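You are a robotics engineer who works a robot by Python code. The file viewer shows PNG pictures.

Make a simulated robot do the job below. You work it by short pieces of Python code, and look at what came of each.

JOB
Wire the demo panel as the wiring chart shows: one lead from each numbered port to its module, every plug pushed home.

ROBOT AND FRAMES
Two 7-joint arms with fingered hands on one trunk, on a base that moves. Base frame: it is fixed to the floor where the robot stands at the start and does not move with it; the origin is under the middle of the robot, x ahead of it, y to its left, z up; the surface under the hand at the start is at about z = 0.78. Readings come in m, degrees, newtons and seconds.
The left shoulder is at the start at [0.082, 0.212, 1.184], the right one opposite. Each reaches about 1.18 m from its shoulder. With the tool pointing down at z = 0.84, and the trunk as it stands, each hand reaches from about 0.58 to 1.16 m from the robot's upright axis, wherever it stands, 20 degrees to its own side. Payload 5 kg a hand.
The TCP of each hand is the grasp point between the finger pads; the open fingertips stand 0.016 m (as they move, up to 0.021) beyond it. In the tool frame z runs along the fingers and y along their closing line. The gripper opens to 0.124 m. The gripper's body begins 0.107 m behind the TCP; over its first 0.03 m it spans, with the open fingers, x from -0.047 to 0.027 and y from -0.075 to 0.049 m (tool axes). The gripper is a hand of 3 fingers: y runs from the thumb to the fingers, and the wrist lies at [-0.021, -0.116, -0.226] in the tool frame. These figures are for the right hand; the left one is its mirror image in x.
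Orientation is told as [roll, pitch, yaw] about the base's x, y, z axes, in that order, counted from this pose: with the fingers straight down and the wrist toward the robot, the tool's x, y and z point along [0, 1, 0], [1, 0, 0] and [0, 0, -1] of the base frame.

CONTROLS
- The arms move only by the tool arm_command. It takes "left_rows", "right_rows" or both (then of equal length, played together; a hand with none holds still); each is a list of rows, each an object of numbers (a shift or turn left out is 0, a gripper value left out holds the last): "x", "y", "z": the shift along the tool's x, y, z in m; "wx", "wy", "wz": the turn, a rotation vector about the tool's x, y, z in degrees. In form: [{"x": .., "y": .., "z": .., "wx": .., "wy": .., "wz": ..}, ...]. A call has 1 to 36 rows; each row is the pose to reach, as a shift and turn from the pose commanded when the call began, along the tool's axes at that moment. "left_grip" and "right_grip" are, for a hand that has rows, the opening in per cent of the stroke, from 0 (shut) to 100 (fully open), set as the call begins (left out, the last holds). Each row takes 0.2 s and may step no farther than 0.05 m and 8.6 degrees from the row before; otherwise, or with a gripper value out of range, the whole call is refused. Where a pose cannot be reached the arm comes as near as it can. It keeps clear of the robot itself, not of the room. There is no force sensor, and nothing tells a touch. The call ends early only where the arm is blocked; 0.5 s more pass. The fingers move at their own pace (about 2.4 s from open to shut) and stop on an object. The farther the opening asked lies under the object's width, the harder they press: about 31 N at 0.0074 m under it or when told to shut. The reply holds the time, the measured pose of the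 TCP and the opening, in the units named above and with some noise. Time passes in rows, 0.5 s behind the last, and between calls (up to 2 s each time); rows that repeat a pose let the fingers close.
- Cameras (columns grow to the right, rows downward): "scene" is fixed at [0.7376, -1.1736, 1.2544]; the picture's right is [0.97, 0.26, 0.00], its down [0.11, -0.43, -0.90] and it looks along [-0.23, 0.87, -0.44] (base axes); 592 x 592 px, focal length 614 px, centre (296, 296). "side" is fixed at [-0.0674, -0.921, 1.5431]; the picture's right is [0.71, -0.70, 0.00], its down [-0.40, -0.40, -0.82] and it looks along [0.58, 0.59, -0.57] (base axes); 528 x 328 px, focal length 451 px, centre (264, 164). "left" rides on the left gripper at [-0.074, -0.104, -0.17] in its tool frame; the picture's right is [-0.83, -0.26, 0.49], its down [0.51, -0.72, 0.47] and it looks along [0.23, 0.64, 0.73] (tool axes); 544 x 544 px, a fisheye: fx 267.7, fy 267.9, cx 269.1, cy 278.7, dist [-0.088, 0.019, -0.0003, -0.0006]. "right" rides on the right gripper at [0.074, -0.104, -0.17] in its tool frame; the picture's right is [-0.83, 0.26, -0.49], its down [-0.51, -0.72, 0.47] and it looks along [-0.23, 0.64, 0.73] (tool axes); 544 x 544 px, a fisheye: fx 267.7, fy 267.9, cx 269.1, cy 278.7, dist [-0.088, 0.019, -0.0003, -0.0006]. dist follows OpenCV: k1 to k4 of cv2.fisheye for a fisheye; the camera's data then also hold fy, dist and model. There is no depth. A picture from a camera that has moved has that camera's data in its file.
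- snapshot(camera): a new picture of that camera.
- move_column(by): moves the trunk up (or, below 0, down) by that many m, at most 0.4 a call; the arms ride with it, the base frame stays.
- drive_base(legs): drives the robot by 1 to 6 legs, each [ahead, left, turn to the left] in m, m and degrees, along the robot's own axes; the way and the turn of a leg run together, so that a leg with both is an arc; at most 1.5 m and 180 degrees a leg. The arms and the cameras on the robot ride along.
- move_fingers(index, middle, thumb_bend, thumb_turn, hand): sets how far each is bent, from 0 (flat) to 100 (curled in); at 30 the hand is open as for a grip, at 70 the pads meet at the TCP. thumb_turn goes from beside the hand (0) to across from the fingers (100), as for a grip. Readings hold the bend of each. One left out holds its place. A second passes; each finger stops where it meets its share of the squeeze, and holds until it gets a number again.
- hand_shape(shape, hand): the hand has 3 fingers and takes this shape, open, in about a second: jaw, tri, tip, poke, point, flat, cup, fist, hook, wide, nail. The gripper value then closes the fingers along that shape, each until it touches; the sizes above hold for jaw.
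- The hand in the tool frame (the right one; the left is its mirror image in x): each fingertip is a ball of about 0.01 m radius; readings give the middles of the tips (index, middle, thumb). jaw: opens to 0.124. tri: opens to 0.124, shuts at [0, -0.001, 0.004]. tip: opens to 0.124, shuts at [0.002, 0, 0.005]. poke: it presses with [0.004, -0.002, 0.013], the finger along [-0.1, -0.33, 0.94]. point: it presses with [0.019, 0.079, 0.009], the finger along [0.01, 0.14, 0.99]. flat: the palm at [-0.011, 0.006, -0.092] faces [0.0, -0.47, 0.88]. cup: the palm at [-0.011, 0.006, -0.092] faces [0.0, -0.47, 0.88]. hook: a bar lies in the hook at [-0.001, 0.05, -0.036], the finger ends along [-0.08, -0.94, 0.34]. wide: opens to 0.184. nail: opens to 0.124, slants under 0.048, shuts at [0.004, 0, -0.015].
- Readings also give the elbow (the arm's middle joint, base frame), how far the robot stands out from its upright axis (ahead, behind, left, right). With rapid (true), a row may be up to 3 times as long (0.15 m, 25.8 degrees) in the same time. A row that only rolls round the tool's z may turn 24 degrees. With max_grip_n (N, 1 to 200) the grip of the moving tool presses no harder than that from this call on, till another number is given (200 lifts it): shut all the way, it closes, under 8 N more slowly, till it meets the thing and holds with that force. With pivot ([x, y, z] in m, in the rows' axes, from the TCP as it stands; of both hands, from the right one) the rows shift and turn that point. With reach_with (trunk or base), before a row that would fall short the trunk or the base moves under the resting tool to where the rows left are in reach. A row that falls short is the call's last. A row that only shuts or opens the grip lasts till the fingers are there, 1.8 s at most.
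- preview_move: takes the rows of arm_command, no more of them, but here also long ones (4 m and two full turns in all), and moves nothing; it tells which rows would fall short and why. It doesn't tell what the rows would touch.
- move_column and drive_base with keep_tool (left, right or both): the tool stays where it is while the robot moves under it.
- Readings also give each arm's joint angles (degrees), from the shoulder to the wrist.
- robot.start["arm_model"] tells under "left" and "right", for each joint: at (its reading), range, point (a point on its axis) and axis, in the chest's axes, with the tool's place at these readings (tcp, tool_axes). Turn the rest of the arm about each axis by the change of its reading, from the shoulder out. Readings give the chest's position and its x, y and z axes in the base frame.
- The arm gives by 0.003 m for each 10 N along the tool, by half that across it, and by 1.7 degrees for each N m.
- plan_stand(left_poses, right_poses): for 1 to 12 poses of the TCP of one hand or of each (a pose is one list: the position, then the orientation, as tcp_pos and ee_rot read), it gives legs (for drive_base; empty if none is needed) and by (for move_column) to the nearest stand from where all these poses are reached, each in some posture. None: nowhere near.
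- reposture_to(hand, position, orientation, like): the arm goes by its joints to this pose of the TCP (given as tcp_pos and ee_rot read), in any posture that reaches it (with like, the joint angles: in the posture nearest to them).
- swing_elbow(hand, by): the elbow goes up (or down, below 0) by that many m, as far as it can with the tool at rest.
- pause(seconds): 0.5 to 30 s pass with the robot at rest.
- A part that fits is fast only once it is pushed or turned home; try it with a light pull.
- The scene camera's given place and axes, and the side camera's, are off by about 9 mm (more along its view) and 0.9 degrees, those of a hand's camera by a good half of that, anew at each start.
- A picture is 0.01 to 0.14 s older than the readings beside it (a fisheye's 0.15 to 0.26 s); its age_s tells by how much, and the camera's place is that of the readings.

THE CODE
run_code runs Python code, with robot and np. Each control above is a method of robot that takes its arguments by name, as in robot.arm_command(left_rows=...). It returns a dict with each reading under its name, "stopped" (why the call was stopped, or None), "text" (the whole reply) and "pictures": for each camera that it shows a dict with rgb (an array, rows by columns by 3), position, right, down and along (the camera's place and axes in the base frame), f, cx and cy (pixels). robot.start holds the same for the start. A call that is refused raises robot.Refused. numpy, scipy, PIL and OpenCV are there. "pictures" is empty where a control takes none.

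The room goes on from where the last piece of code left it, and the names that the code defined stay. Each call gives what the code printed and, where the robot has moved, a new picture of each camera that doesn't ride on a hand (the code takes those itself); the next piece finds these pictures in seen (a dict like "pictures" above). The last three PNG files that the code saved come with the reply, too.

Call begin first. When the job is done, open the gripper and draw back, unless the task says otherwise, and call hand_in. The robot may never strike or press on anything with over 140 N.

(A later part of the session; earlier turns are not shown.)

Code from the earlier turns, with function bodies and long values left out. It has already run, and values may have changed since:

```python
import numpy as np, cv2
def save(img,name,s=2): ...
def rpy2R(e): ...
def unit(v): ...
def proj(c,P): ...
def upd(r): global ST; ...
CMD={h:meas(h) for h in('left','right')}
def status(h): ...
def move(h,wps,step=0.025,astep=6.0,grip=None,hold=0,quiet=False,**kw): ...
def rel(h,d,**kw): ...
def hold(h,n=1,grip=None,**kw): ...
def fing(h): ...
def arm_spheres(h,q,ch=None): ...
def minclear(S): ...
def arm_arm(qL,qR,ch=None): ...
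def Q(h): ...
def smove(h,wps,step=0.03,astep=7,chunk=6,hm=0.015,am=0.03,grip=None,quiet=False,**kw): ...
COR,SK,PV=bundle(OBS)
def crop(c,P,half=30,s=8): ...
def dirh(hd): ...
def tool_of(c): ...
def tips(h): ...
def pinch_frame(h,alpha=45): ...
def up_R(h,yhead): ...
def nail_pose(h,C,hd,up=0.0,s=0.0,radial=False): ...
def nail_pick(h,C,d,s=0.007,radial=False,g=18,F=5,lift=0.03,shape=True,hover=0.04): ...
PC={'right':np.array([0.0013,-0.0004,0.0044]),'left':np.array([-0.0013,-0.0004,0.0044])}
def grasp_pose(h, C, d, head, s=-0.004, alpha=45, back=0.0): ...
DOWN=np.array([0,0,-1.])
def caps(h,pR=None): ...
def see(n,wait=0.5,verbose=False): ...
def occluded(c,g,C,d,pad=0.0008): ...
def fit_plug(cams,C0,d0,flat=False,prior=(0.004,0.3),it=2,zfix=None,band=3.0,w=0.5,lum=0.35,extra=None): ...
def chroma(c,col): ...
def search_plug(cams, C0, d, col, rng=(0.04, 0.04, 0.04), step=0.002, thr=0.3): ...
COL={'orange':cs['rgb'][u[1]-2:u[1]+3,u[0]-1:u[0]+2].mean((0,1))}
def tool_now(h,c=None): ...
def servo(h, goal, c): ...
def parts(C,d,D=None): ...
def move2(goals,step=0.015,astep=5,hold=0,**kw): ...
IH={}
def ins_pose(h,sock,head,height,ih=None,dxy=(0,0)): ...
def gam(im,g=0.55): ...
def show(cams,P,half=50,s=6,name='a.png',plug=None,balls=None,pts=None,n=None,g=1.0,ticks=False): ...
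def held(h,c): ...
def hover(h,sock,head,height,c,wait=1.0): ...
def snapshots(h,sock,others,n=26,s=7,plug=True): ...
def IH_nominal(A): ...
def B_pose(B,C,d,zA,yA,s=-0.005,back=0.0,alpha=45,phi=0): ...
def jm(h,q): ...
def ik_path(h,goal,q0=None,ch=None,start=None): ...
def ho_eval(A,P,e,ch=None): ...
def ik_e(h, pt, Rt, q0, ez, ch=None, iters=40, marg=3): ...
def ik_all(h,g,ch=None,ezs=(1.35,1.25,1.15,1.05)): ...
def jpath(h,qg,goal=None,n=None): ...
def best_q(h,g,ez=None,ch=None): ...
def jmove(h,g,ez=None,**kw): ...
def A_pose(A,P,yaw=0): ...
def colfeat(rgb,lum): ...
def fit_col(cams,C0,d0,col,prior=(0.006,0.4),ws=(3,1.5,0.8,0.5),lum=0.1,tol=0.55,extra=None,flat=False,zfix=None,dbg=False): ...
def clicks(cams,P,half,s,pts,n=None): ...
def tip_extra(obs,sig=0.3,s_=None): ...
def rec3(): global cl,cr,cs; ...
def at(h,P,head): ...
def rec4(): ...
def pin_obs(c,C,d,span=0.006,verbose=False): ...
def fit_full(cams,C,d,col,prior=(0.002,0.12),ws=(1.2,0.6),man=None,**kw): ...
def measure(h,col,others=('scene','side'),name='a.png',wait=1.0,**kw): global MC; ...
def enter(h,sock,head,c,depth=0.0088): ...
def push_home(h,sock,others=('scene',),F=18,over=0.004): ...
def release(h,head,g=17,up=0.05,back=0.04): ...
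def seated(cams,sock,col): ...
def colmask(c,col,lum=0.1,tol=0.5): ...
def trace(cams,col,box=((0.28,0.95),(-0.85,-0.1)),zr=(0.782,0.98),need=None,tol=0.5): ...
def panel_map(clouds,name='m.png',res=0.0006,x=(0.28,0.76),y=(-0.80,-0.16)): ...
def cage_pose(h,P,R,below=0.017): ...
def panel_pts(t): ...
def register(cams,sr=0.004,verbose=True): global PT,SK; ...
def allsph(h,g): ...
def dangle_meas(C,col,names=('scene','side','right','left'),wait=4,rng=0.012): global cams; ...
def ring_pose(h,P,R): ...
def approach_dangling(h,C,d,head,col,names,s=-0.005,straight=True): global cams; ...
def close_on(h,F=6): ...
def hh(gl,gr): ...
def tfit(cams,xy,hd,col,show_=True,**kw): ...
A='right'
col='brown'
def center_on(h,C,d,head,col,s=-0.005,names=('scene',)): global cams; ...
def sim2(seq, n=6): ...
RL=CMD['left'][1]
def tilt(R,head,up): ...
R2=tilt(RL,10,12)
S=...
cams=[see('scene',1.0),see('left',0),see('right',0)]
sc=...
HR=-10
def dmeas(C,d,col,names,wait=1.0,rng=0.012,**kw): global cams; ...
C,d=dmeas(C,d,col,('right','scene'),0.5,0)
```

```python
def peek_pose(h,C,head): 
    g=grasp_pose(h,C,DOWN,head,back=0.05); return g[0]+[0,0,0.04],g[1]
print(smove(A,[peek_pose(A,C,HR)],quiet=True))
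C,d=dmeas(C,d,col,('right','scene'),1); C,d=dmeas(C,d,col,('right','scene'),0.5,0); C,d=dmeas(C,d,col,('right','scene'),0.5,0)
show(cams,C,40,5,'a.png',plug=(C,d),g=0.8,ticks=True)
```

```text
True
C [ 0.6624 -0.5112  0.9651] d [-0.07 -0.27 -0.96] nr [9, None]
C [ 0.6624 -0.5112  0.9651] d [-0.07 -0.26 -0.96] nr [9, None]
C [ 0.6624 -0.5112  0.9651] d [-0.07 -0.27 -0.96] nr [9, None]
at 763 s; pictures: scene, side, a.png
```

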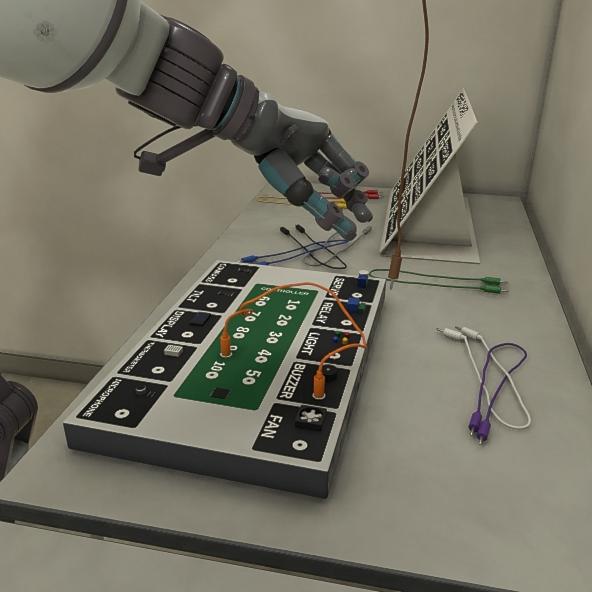

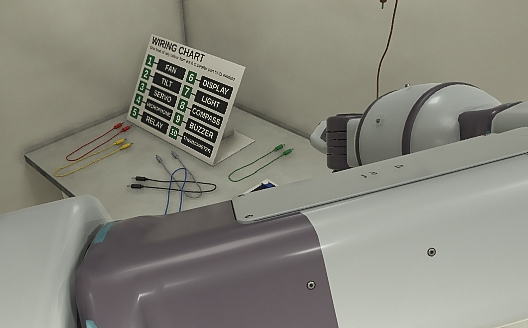

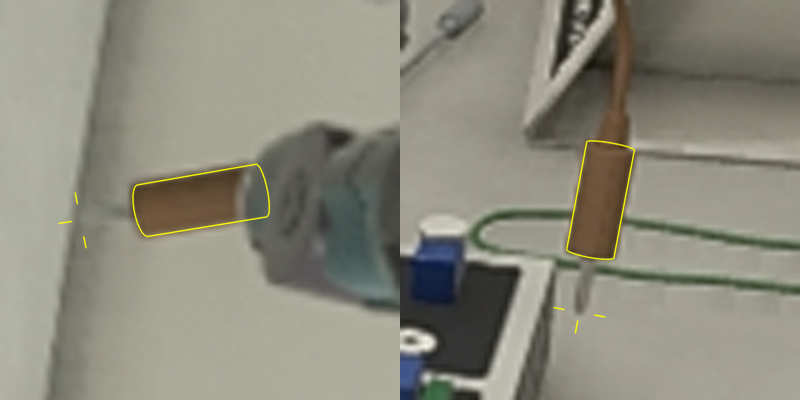

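```python
def grab(h,C,d,head,col,s=-0.005,names=('scene',),deep=0.0008,close=True,refit=True,**kw):
    global cams
    hold(h,1,22,max_grip_n=6); dg=unit(d+DOWN*0.3)
    gp=lambda C_,back=0.0: grasp_pose(h,C_+d*s-dg*s,dg,head,s=s,back=back-deep)
    if not move(h,[gp(C,0.04)],step=0.015,quiet=True): return False
    c=see(h,0.5); dp=CMD[h][0]-tool_of(c)[0]; g=gp(C)
    if not move(h,[(g[0]+dp,g[1])],step=0.01,hold=1,quiet=True): return False
    for k in range(3):
        cams=[see(h,0.7)]; C1=C
        if refit:
            C1,d1=fit_col(cams[:1],C,d,col,ws=(1.2,0.5),prior=(0.002,0.02),**kw)
            v=unit(C-cams[0]['position']); e=C1-C; e-=v*(e@v); C1=C+e
        g=gp(C1); er=g[0]-tool_of(cams[0])[0]; print('plug moved',((C1-C)*1000).round(1),'err',(er*1000).round(1),'nr',cams[0].get('nr'))
        if abs(er@dirh(head))<0.0008 and np.linalg.norm(er)<0.0018: break
        move(h,[servo(h,g,cams[0])],hold=1,quiet=True)
    cams+=[see(n,0) for n in names]
    show(cams,C1,40,5,'b.png',plug=(C1,d),g=0.8,ticks=True)
    p,R=tool_of(cams[0]); dd,y,dn=pinch_frame(h,45); Ch=R.T@(C1-p); dh=R.T@d
    Ch=Ch-y*((Ch-PC[h])@y); dh=unit(dh-y*(dh@y)); IH[h]=(Ch,dh)
    return close_on(h) if close else True
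print(grab(A,C,d,HR,col))
measure(A,col,others=('scene',))
```

```text
plug moved [ 0.  -1.6 -0.9] err [ 0.5 -1.4 -1.8] nr 9
plug moved [-0.  -1.6 -1. ] err [ 0.4 -0.5 -0.7] nr 9
tip 0.0102 [67.0, 100.0, 66.0, 100.0] [[0.0033, 0.0131, 0.0052], [-0.0134, -0.0039, -0.0698], [0.0001, -0.0149, 0.0029]]
True
pin obs [('ri', np.float64(-0.0)), ('ri', np.float64(0.0))]
IH (array([ 0.0059, -0.0011,  0.0073]), array([ 0.7058, -0.1655,  0.6888])) tip [ 0.0248 -0.0056  0.0257] tip change mm [ 0.3 -2.1 -1.2] nr 9 d [-0.084 -0.271 -0.959]
tip 0.0102 [67.0, 100.0, 66.0, 100.0] [[0.0033, 0.0131, 0.0052], [-0.013, -0.0033, -0.0708], [0.0001, -0.0149, 0.0029]]
at 772 s; pictures: scene, side, b.png, a.png
```

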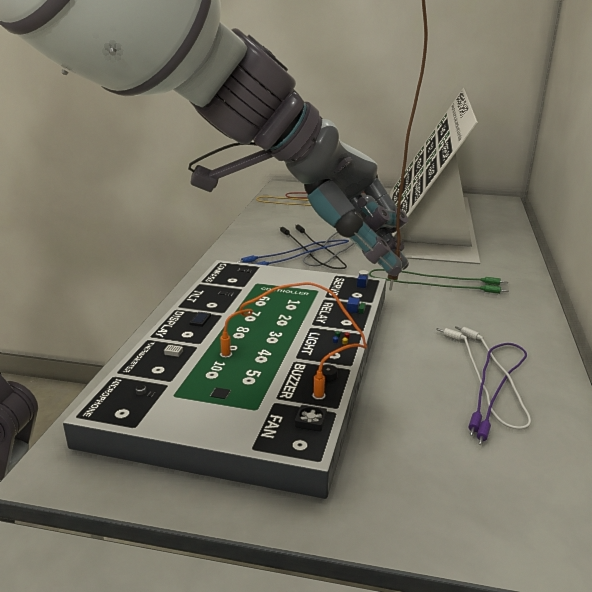

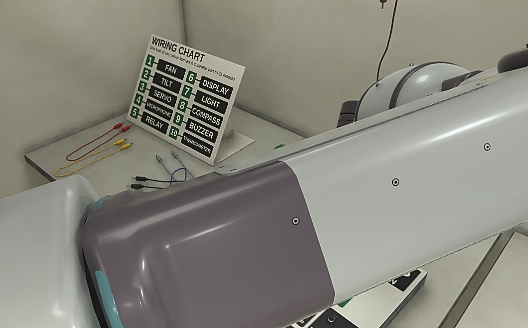

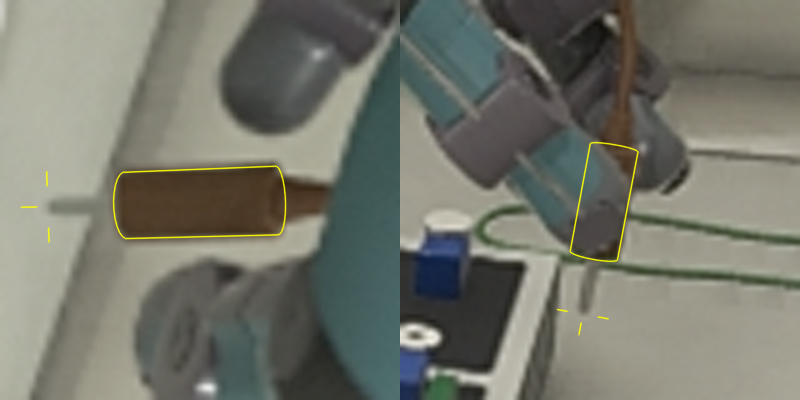

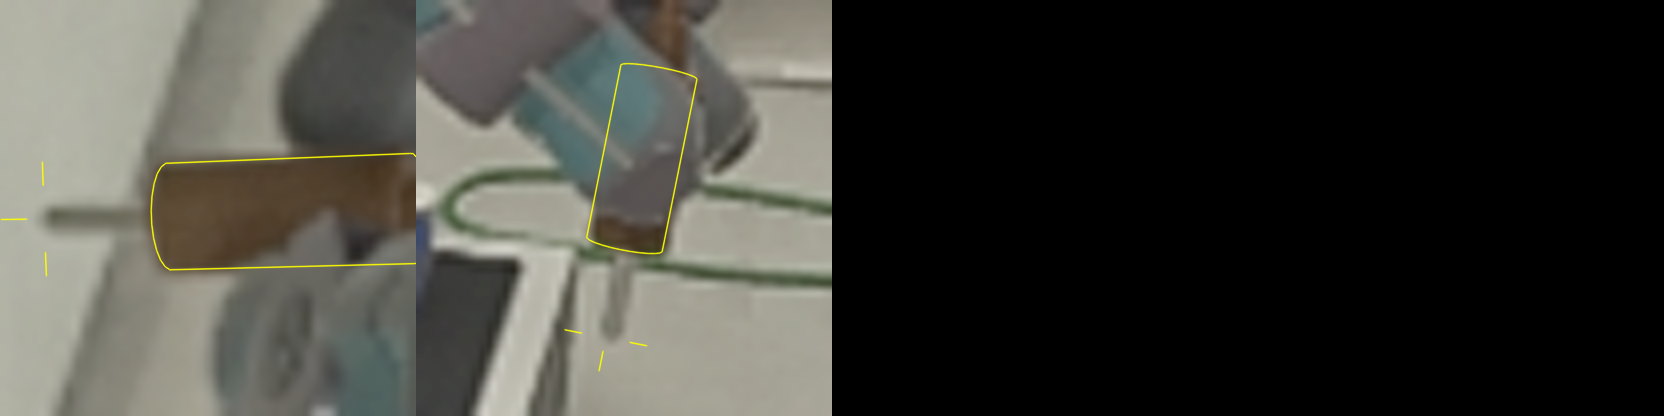

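```python
HL=10
S=[{'left':at('left',[0.59,-0.41,1.16],HL),'right':at('right',[0.68,-0.61,0.99],HR)},
   {'left':at('left',[0.48,-0.41,0.96],HL),'right':at('right',[0.66,-0.58,1.05],HR)}]
sim2(S+[{'left':ins_pose('left','7',HL,-0.014)}])
for G in S:
    ok=move2(G,step=0.02); print(ok,round(arm_arm(Q('left'),Q('right')),3))
    if not ok: break
measure('left',col,others=('scene','right'))
save(np.hstack([MC[0]['rgb'],MC[2]['rgb']]),'b.png',1.6)
```

```text
{'aa': 0.134, 'env': (0.14, 'panel'), 'ok': True, 'jm': 18, 'dmax': 0.348, 'qL': array([ 143.,   44., -124.,  117.,   46.,  -26.,   17.]), 'qR': array([ 120.,   47., -120.,  101.,   23.,  -11.,   23.])}
{'aa': 0.092, 'env': (0.164, 'panel'), 'ok': True, 'jm': 14, 'dmax': 0.265, 'qL': array([ 114.,   51., -117.,  130.,    9.,  -41.,   32.]), 'qR': array([ 128.,   46., -123.,  106.,   28.,  -15.,   23.])}
{'aa': 0.17, 'env': (0.013, 'panel'), 'ok': True, 'jm': 15, 'dmax': 0.351, 'qL': array([  94.,   46., -115.,  122.,  -12.,  -43.,   39.]), 'qR': array([ 128.,   46., -123.,  106.,   28.,  -15.,   23.])}
True 0.136
True 0.16
pin obs [('le', np.float64(-0.0)), ('le', np.float64(0.0)), ('le', np.float64(0.0)), ('sc', np.float64(0.1)), ('sc', np.float64(0.1)), ('sc', np.float64(0.1)), ('ri', np.float64(-0.1)), ('ri', np.float64(-0.2))]
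IH (array([-0.0041, -0.0007,  0.0099]), array([-0.7065, -0.104 ,  0.7   ])) tip [-0.023  -0.0035  0.0286] tip change mm [-0.   0.1  0.2] nr 15 d [ 0.003 -0.007 -1.   ]
tip 0.0102 [67.0, 100.0, 67.0, 100.0] [[-0.0027, 0.0144, 0.0046], [0.0123, -0.0017, -0.0702], [-0.0004, -0.0145, 0.0033]]
at 779 s; pictures: scene, side, a.png, b.png
```

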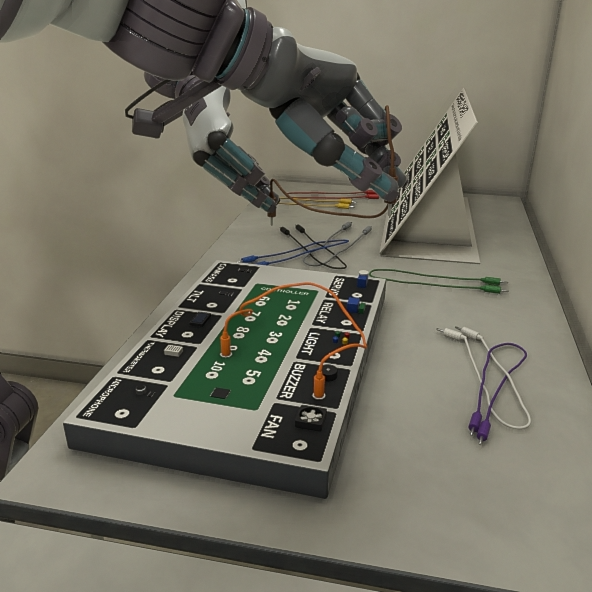

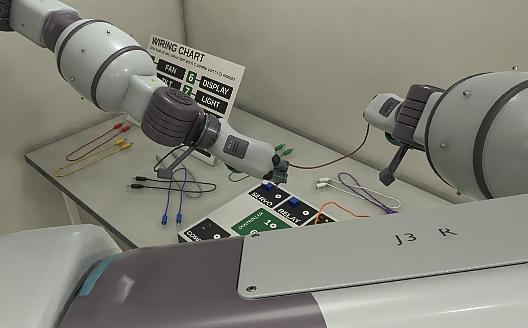

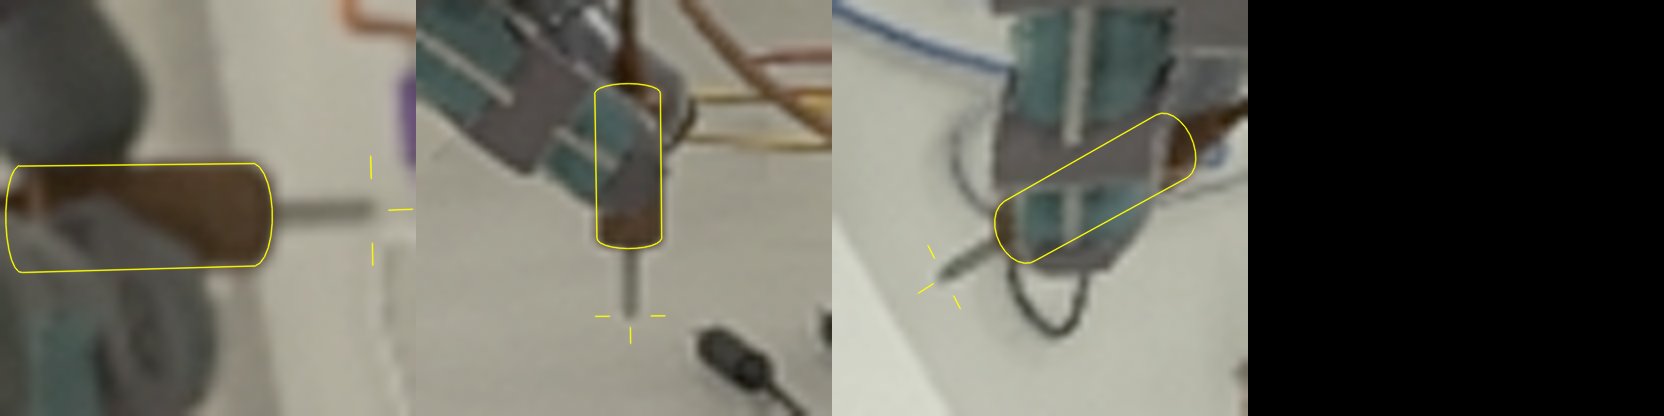

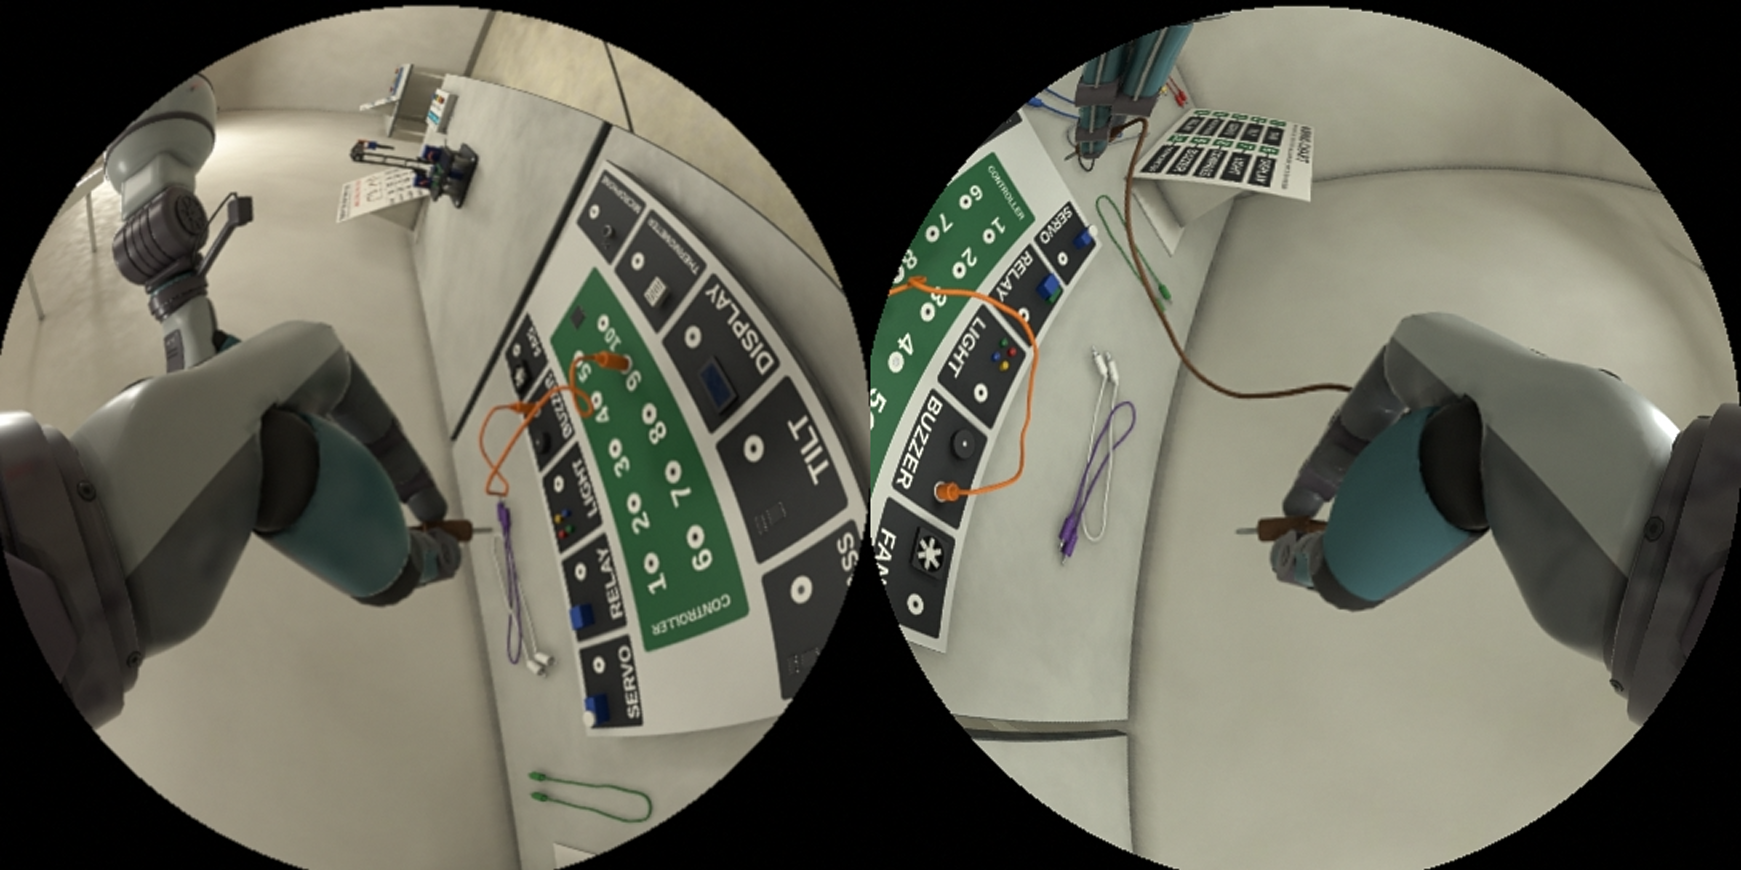

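```python
h='left'; sock='7'; HEAD=HL
print(move2({'left':ins_pose(h,sock,HEAD,0.03,dxy=(0,0.008)),'right':at('right',[0.64,-0.56,1.0],HR)},step=0.015),arm_arm(Q('left'),Q('right')))
cl=see(h,0.5); cl=hover(h,sock,HEAD,0.008,cl); cl=hover(h,sock,HEAD,0.002,cl)
save(snapshots(h,sock,('scene','right')),'a.png',1)
```

```text
True 0.161216719963883
tip-sock [ 0.3 -0.5  6.9] d [ 0.001  0.001 -1.   ] w 0.0102 nr 10
tip-sock [ 0.4 -0.4  2.2] d [ 0.001  0.001 -1.   ] w 0.0102 nr 8
model tip-sock [ 0.4 -0.4  2.2] w 0.0102 nr 8 [-0.0027  0.0144  0.0046 -0.0004 -0.0145  0.0033]
at 787 s; pictures: scene, side, a.png
```

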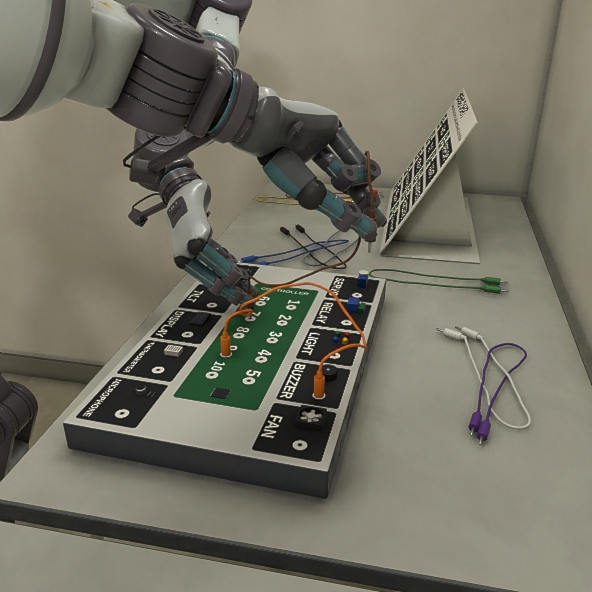

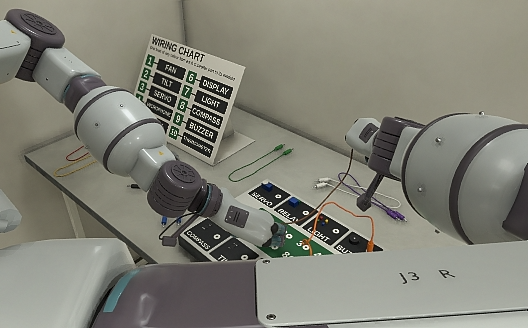

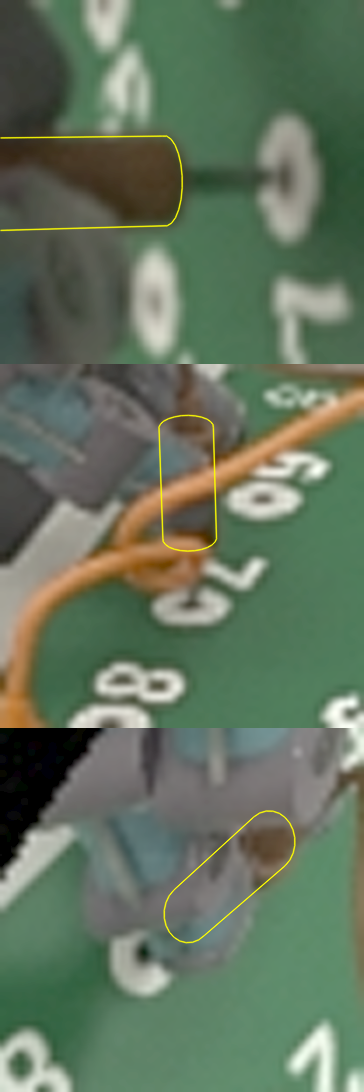

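```python
cl=enter(h,sock,HEAD,cl)
save(snapshots(h,sock,('scene',)),'a.png',1)
```

```text
model tip-sock [-0.3  0.4 -8. ] w 0.0103 nr 6 [-0.0027  0.0144  0.0046  0.0003 -0.0141  0.0026]
at 790 s; pictures: scene, side, a.png
```

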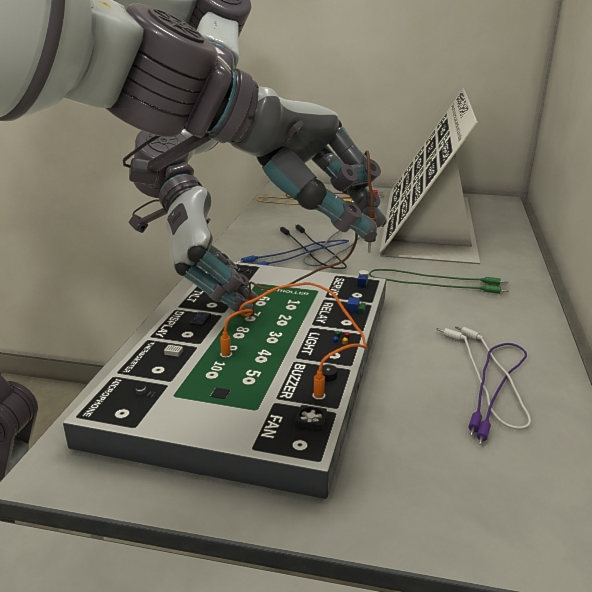

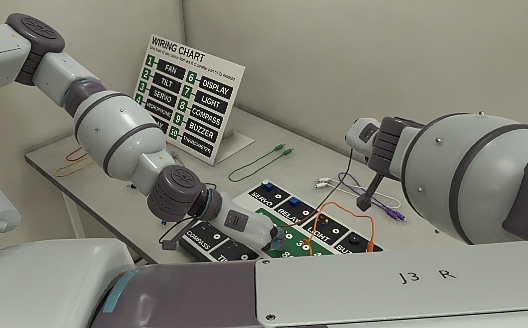

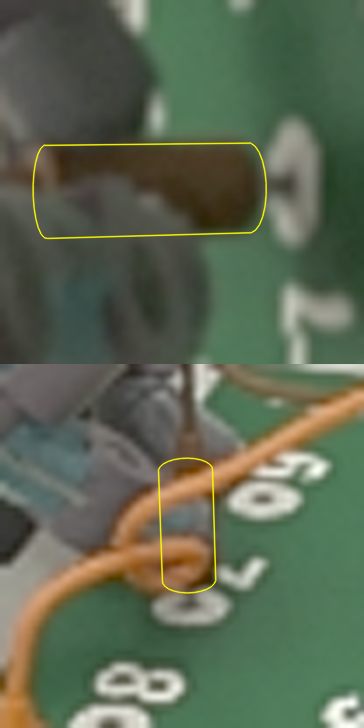

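```python
def home(h,sock,col,others=('scene',),**kw):
    global cams
    ims=push_home(h,sock,others)
    hold(h,1,17,max_grip_n=6)
    cams=[see(h,0.5)]+[see(o,0) for o in others]
    C,d=fit_col(cams[:1],SK[sock]+[0,0,0.0138],DOWN,col,prior=(0.002,0.01),ws=(0.8,0.5),extra=lambda C_,d_:(C_-SK[sock])[:2]/0.0001,**kw); print(sock,'seated centre mm',((C-SK[sock])*1000).round(1),'nr',cams[0].get('nr'))
    out=[]
    for k in cams:
        im,ff,_=crop(k,SK[sock]+[0,0,0.014],26,7); im=gam(im,0.6); Cs=SK[sock]+[0,0,0.0138]
        h_=cv2.convexHull((ff(proj(k,parts(Cs,DOWN)[0]))*16).astype(np.int32)); im2=im.copy(); cv2.polylines(im2,[h_],True,(255,255,0),1,cv2.LINE_AA,4); out.append(np.hstack([im,im2]))
    save(np.hstack(ims+[np.vstack(out)]),'a.png',1)
home(h,sock,col)
```

```text
model tip-sock [ -1.3  -0.5 -15.1] w 0.0072 nr 4 [-0.0029  0.0124  0.0052  0.0007 -0.0114  0.0039]
7 seated centre mm [ 0.   0.1 13.7] nr 4
at 796 s; pictures: scene, side, a.png
```

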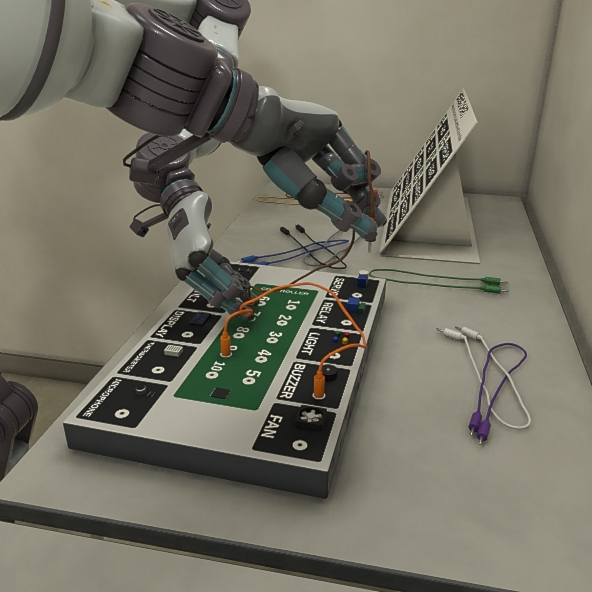

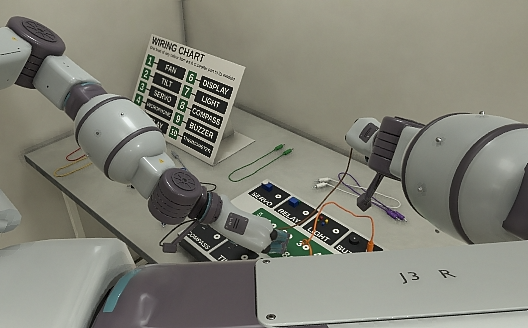

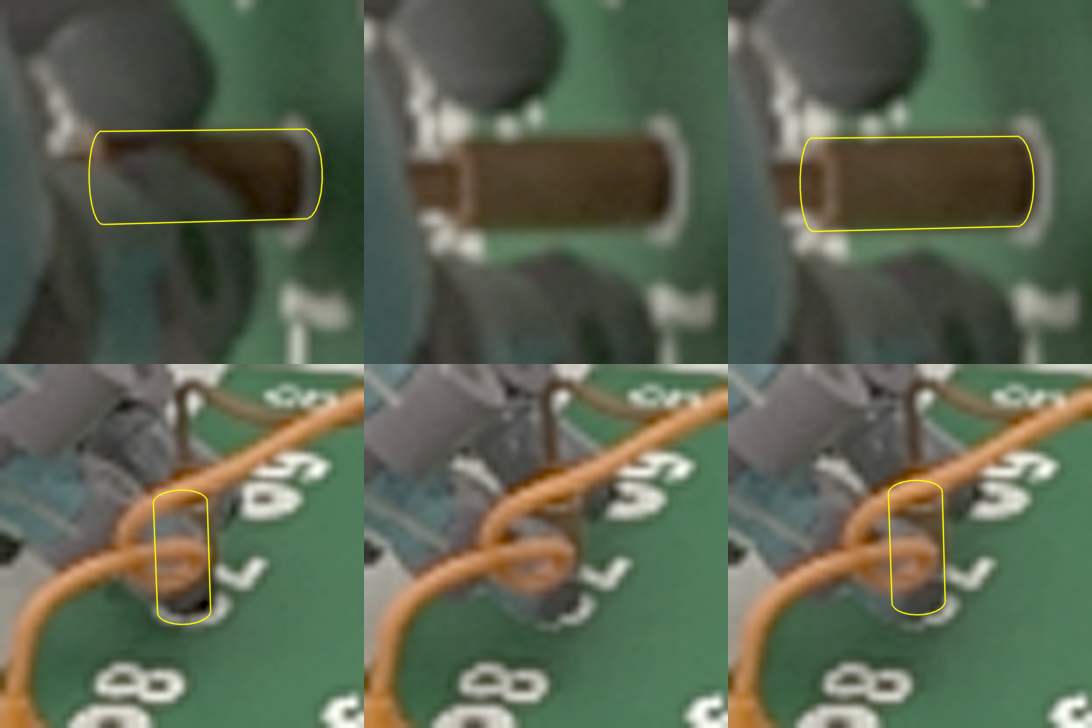

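```python
release(h,HEAD)
print(smove('left',[(CMD['left'][0]+[0,0.03,0.06],CMD['left'][1]),at('left',[0.52,-0.26,1.0],25)],quiet=True))
print(smove('right',[at('right',[0.70,-0.45,0.92],0)]))
measure('right',col,others=('scene','left'))
save(np.hstack([MC[2]['rgb'],MC[0]['rgb']]),'b.png',1.6)
```

```text
True
right p [ 0.6972 -0.4511  0.9563] rpy [-45.7, -9.6, 88.2] w 0.011 q [109.8, 32.2, -114.0, 89.5, 19.5, -8.3, 22.0] elb [0.3, -0.9083, 1.2873]
   arm (0.206, 'panel') hand (0.121, 'panel') aa 0.127
True
pin obs [('ri', np.float64(-0.0)), ('ri', np.float64(-0.0)), ('ri', np.float64(-0.0)), ('sc', np.float64(-0.0)), ('sc', np.float64(0.1)), ('sc', np.float64(0.2)), ('le', np.float64(0.2)), ('le', np.float64(0.2)), ('le', np.float64(0.1))]
IH (array([ 0.0056, -0.0008,  0.007 ]), array([ 0.6924, -0.2202,  0.6871])) tip [ 0.024  -0.0067  0.0253] tip change mm [-0.7 -1.1 -0.4] nr 3 d [ 0.004 -0.054 -0.999]
tip 0.011 [67.0, 100.0, 66.0, 100.0] [[0.0033, 0.0131, 0.0052], [-0.0124, -0.002, -0.0714], [0.0001, -0.0149, 0.0029]]
at 804 s; pictures: scene, side, a.png, b.png
```

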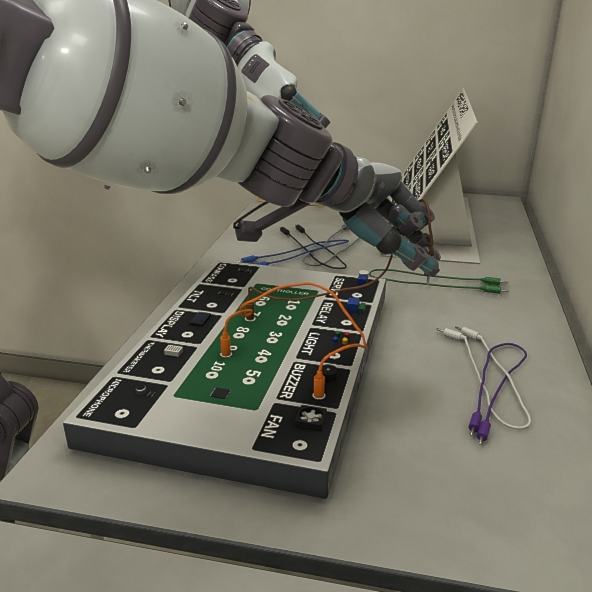

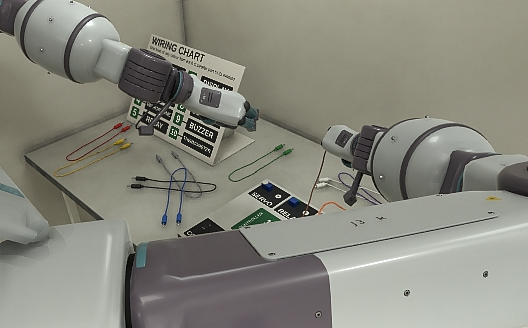

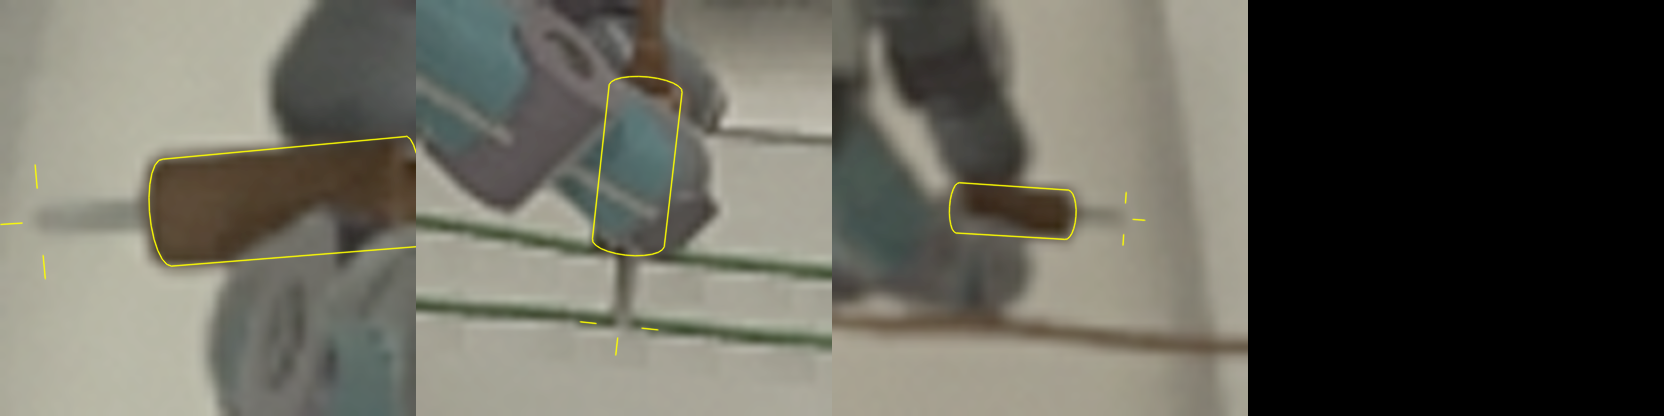

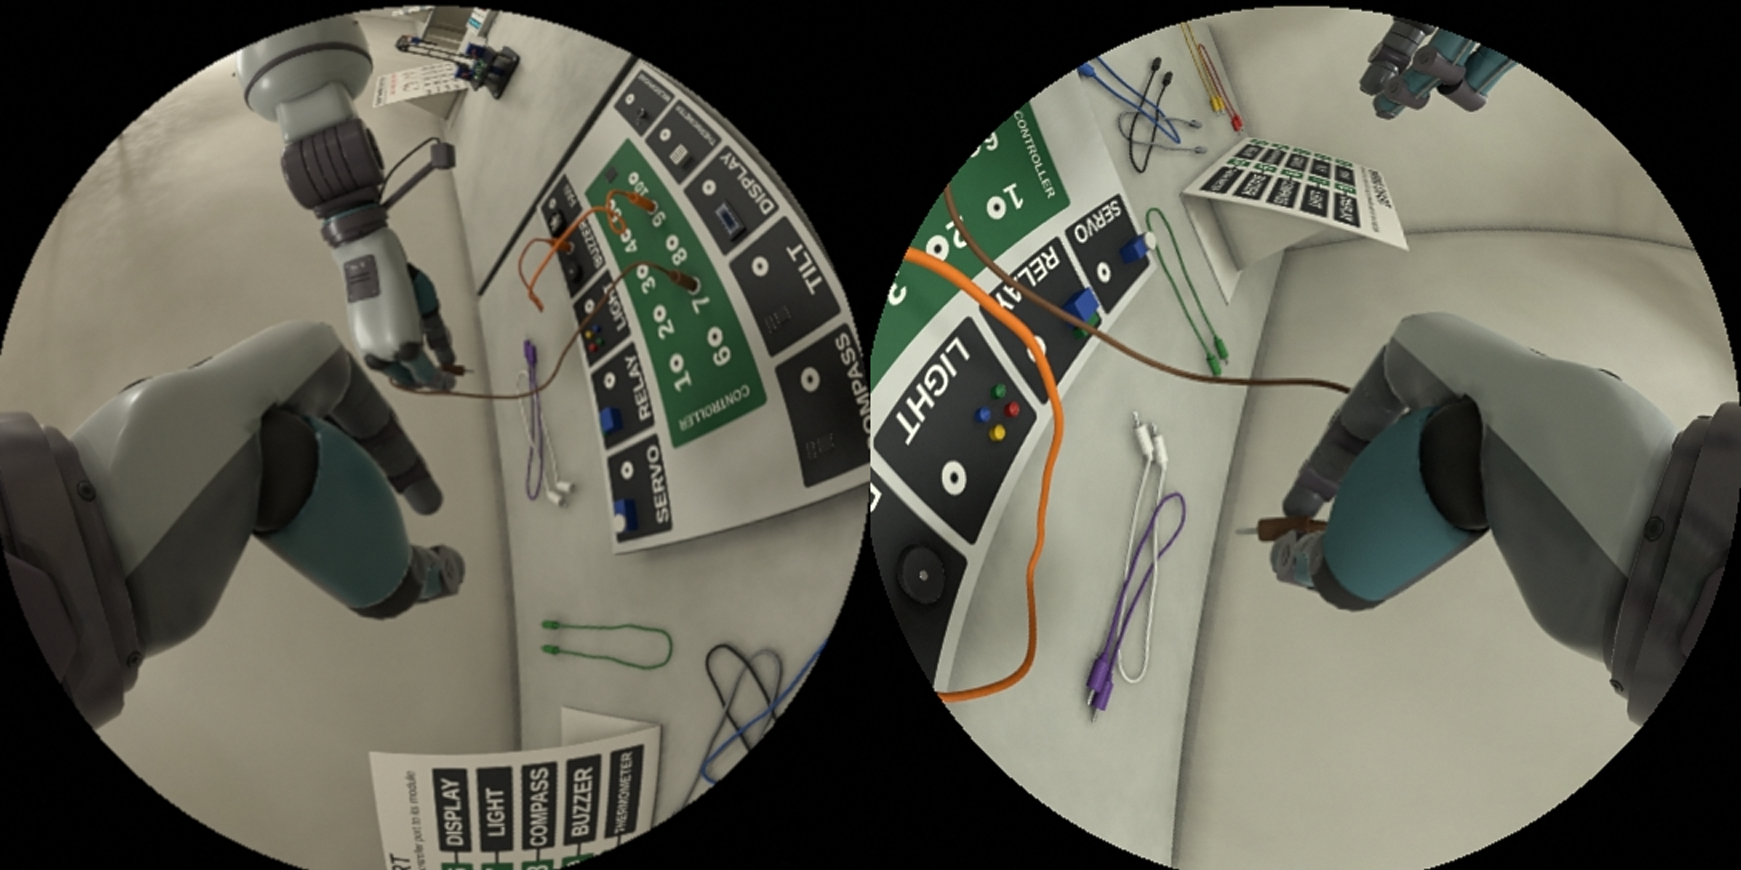

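```python
h='right'; sock='LIGHT'; HEAD=0
print(smove(h,[at(h,[0.63,-0.435,0.90],HEAD),at(h,[0.592,-0.44,0.85],HEAD),at(h,[0.592,-0.4946,0.845],HEAD)],step=0.012,hm=0.01))
measure(h,col,others=('scene','left'))
save(np.hstack([MC[2]['rgb'],MC[0]['rgb']]),'b.png',1.6)
```

```text
right p [ 0.5881 -0.495   0.8791] rpy [-45.1, -12.5, 88.4] w 0.011 q [91.8, 44.5, -101.2, 102.8, 5.2, -12.9, 21.0] elb [0.2222, -0.9899, 1.1852]
   arm (0.095, 'mini') hand (0.041, 'panel') aa 0.148
True
pin obs [('ri', np.float64(0.1)), ('ri', np.float64(-0.0)), ('ri', np.float64(-0.0)), ('sc', np.float64(0.0))]
IH (array([ 0.0056, -0.0011,  0.0068]), array([ 0.6922, -0.1945,  0.6949])) tip [ 0.024  -0.0063  0.0254] tip change mm [0.  0.3 0. ] nr 10 d [ 0.006  0.023 -1.   ]
tip 0.011 [67.0, 100.0, 66.0, 100.0] [[0.0033, 0.0131, 0.0052], [-0.0124, -0.002, -0.0714], [0.0001, -0.0149, 0.0029]]
at 810 s; pictures: scene, side, a.png, b.png
```

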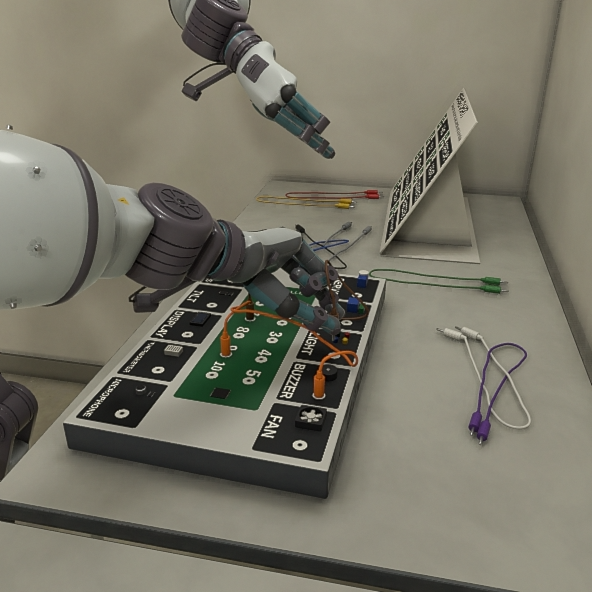

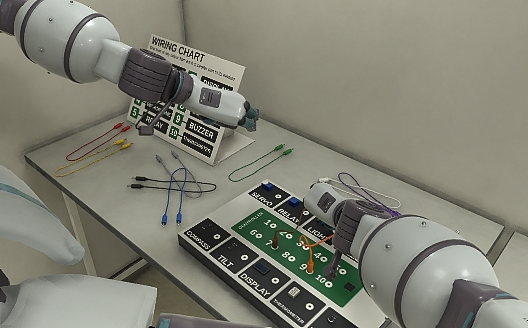

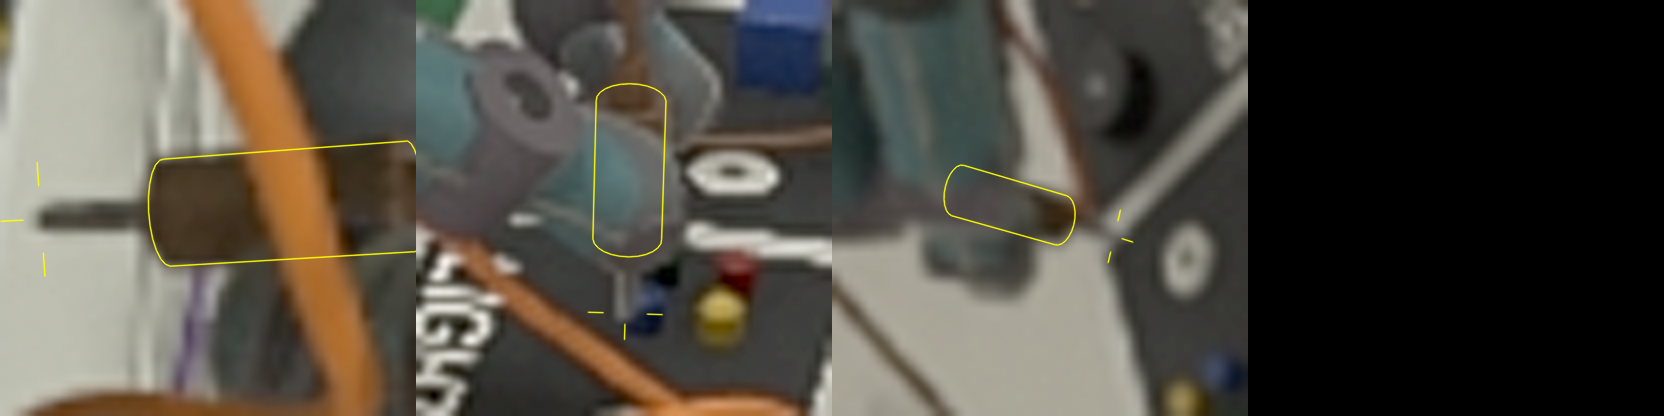

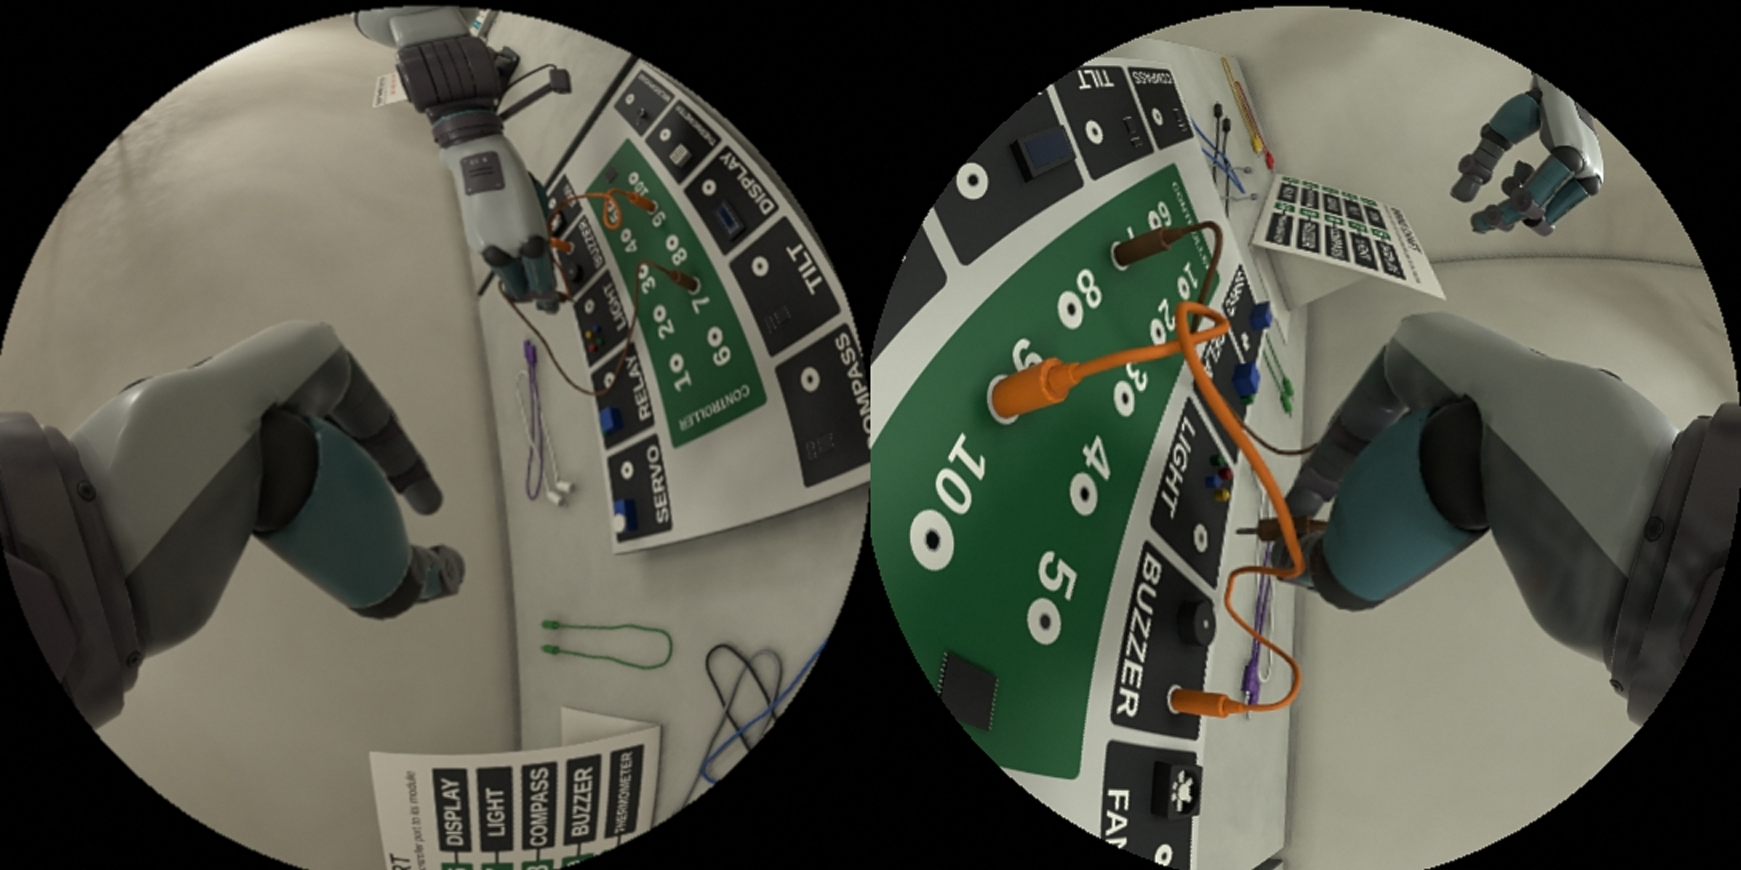

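```python
cl=see(h,0.5); cl=hover(h,sock,HEAD,0.008,cl); cl=hover(h,sock,HEAD,0.002,cl)
i1=snapshots(h,sock,('scene','left')); print(minclear(arm_spheres(h,Q(h))))
save(i1,'a.png',1)
```

```text
tip-sock [0.4 0.2 8.5] d [ 0.     0.004 -1.   ] w 0.011 nr 9
tip-sock [0.3 0.1 2. ] d [ 0.     0.004 -1.   ] w 0.011 nr 8
model tip-sock [0.3 0.1 2.1] w 0.011 nr 8 [ 0.0033  0.0131  0.0052  0.0001 -0.0149  0.0029]
(0.095, 'mini')
at 815 s; pictures: scene, side, a.png
```

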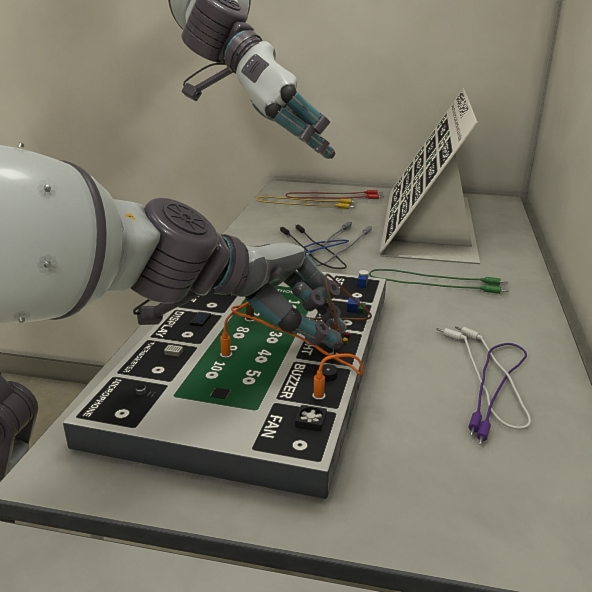

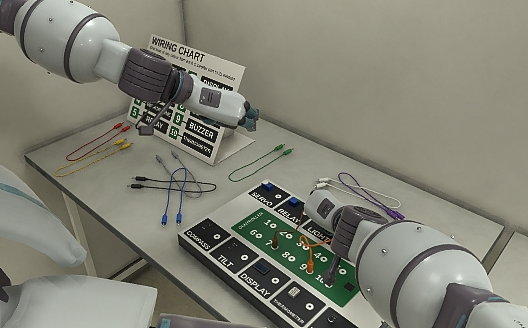

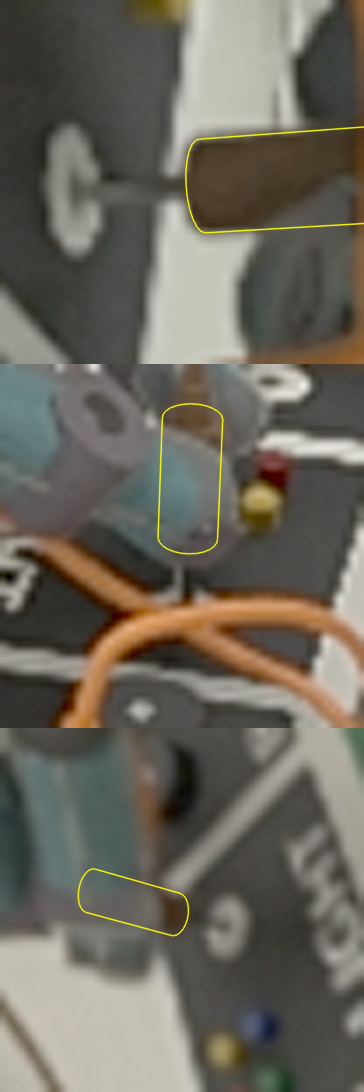

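```python
cl=enter(h,sock,HEAD,cl)
save(snapshots(h,sock,('scene','left')),'a.png',1)
```

```text
model tip-sock [ 0.4  1.1 -7.9] w 0.0111 nr 7 [ 0.0033  0.0131  0.0052 -0.001  -0.0144  0.0027]
at 818 s; pictures: scene, side, a.png
```

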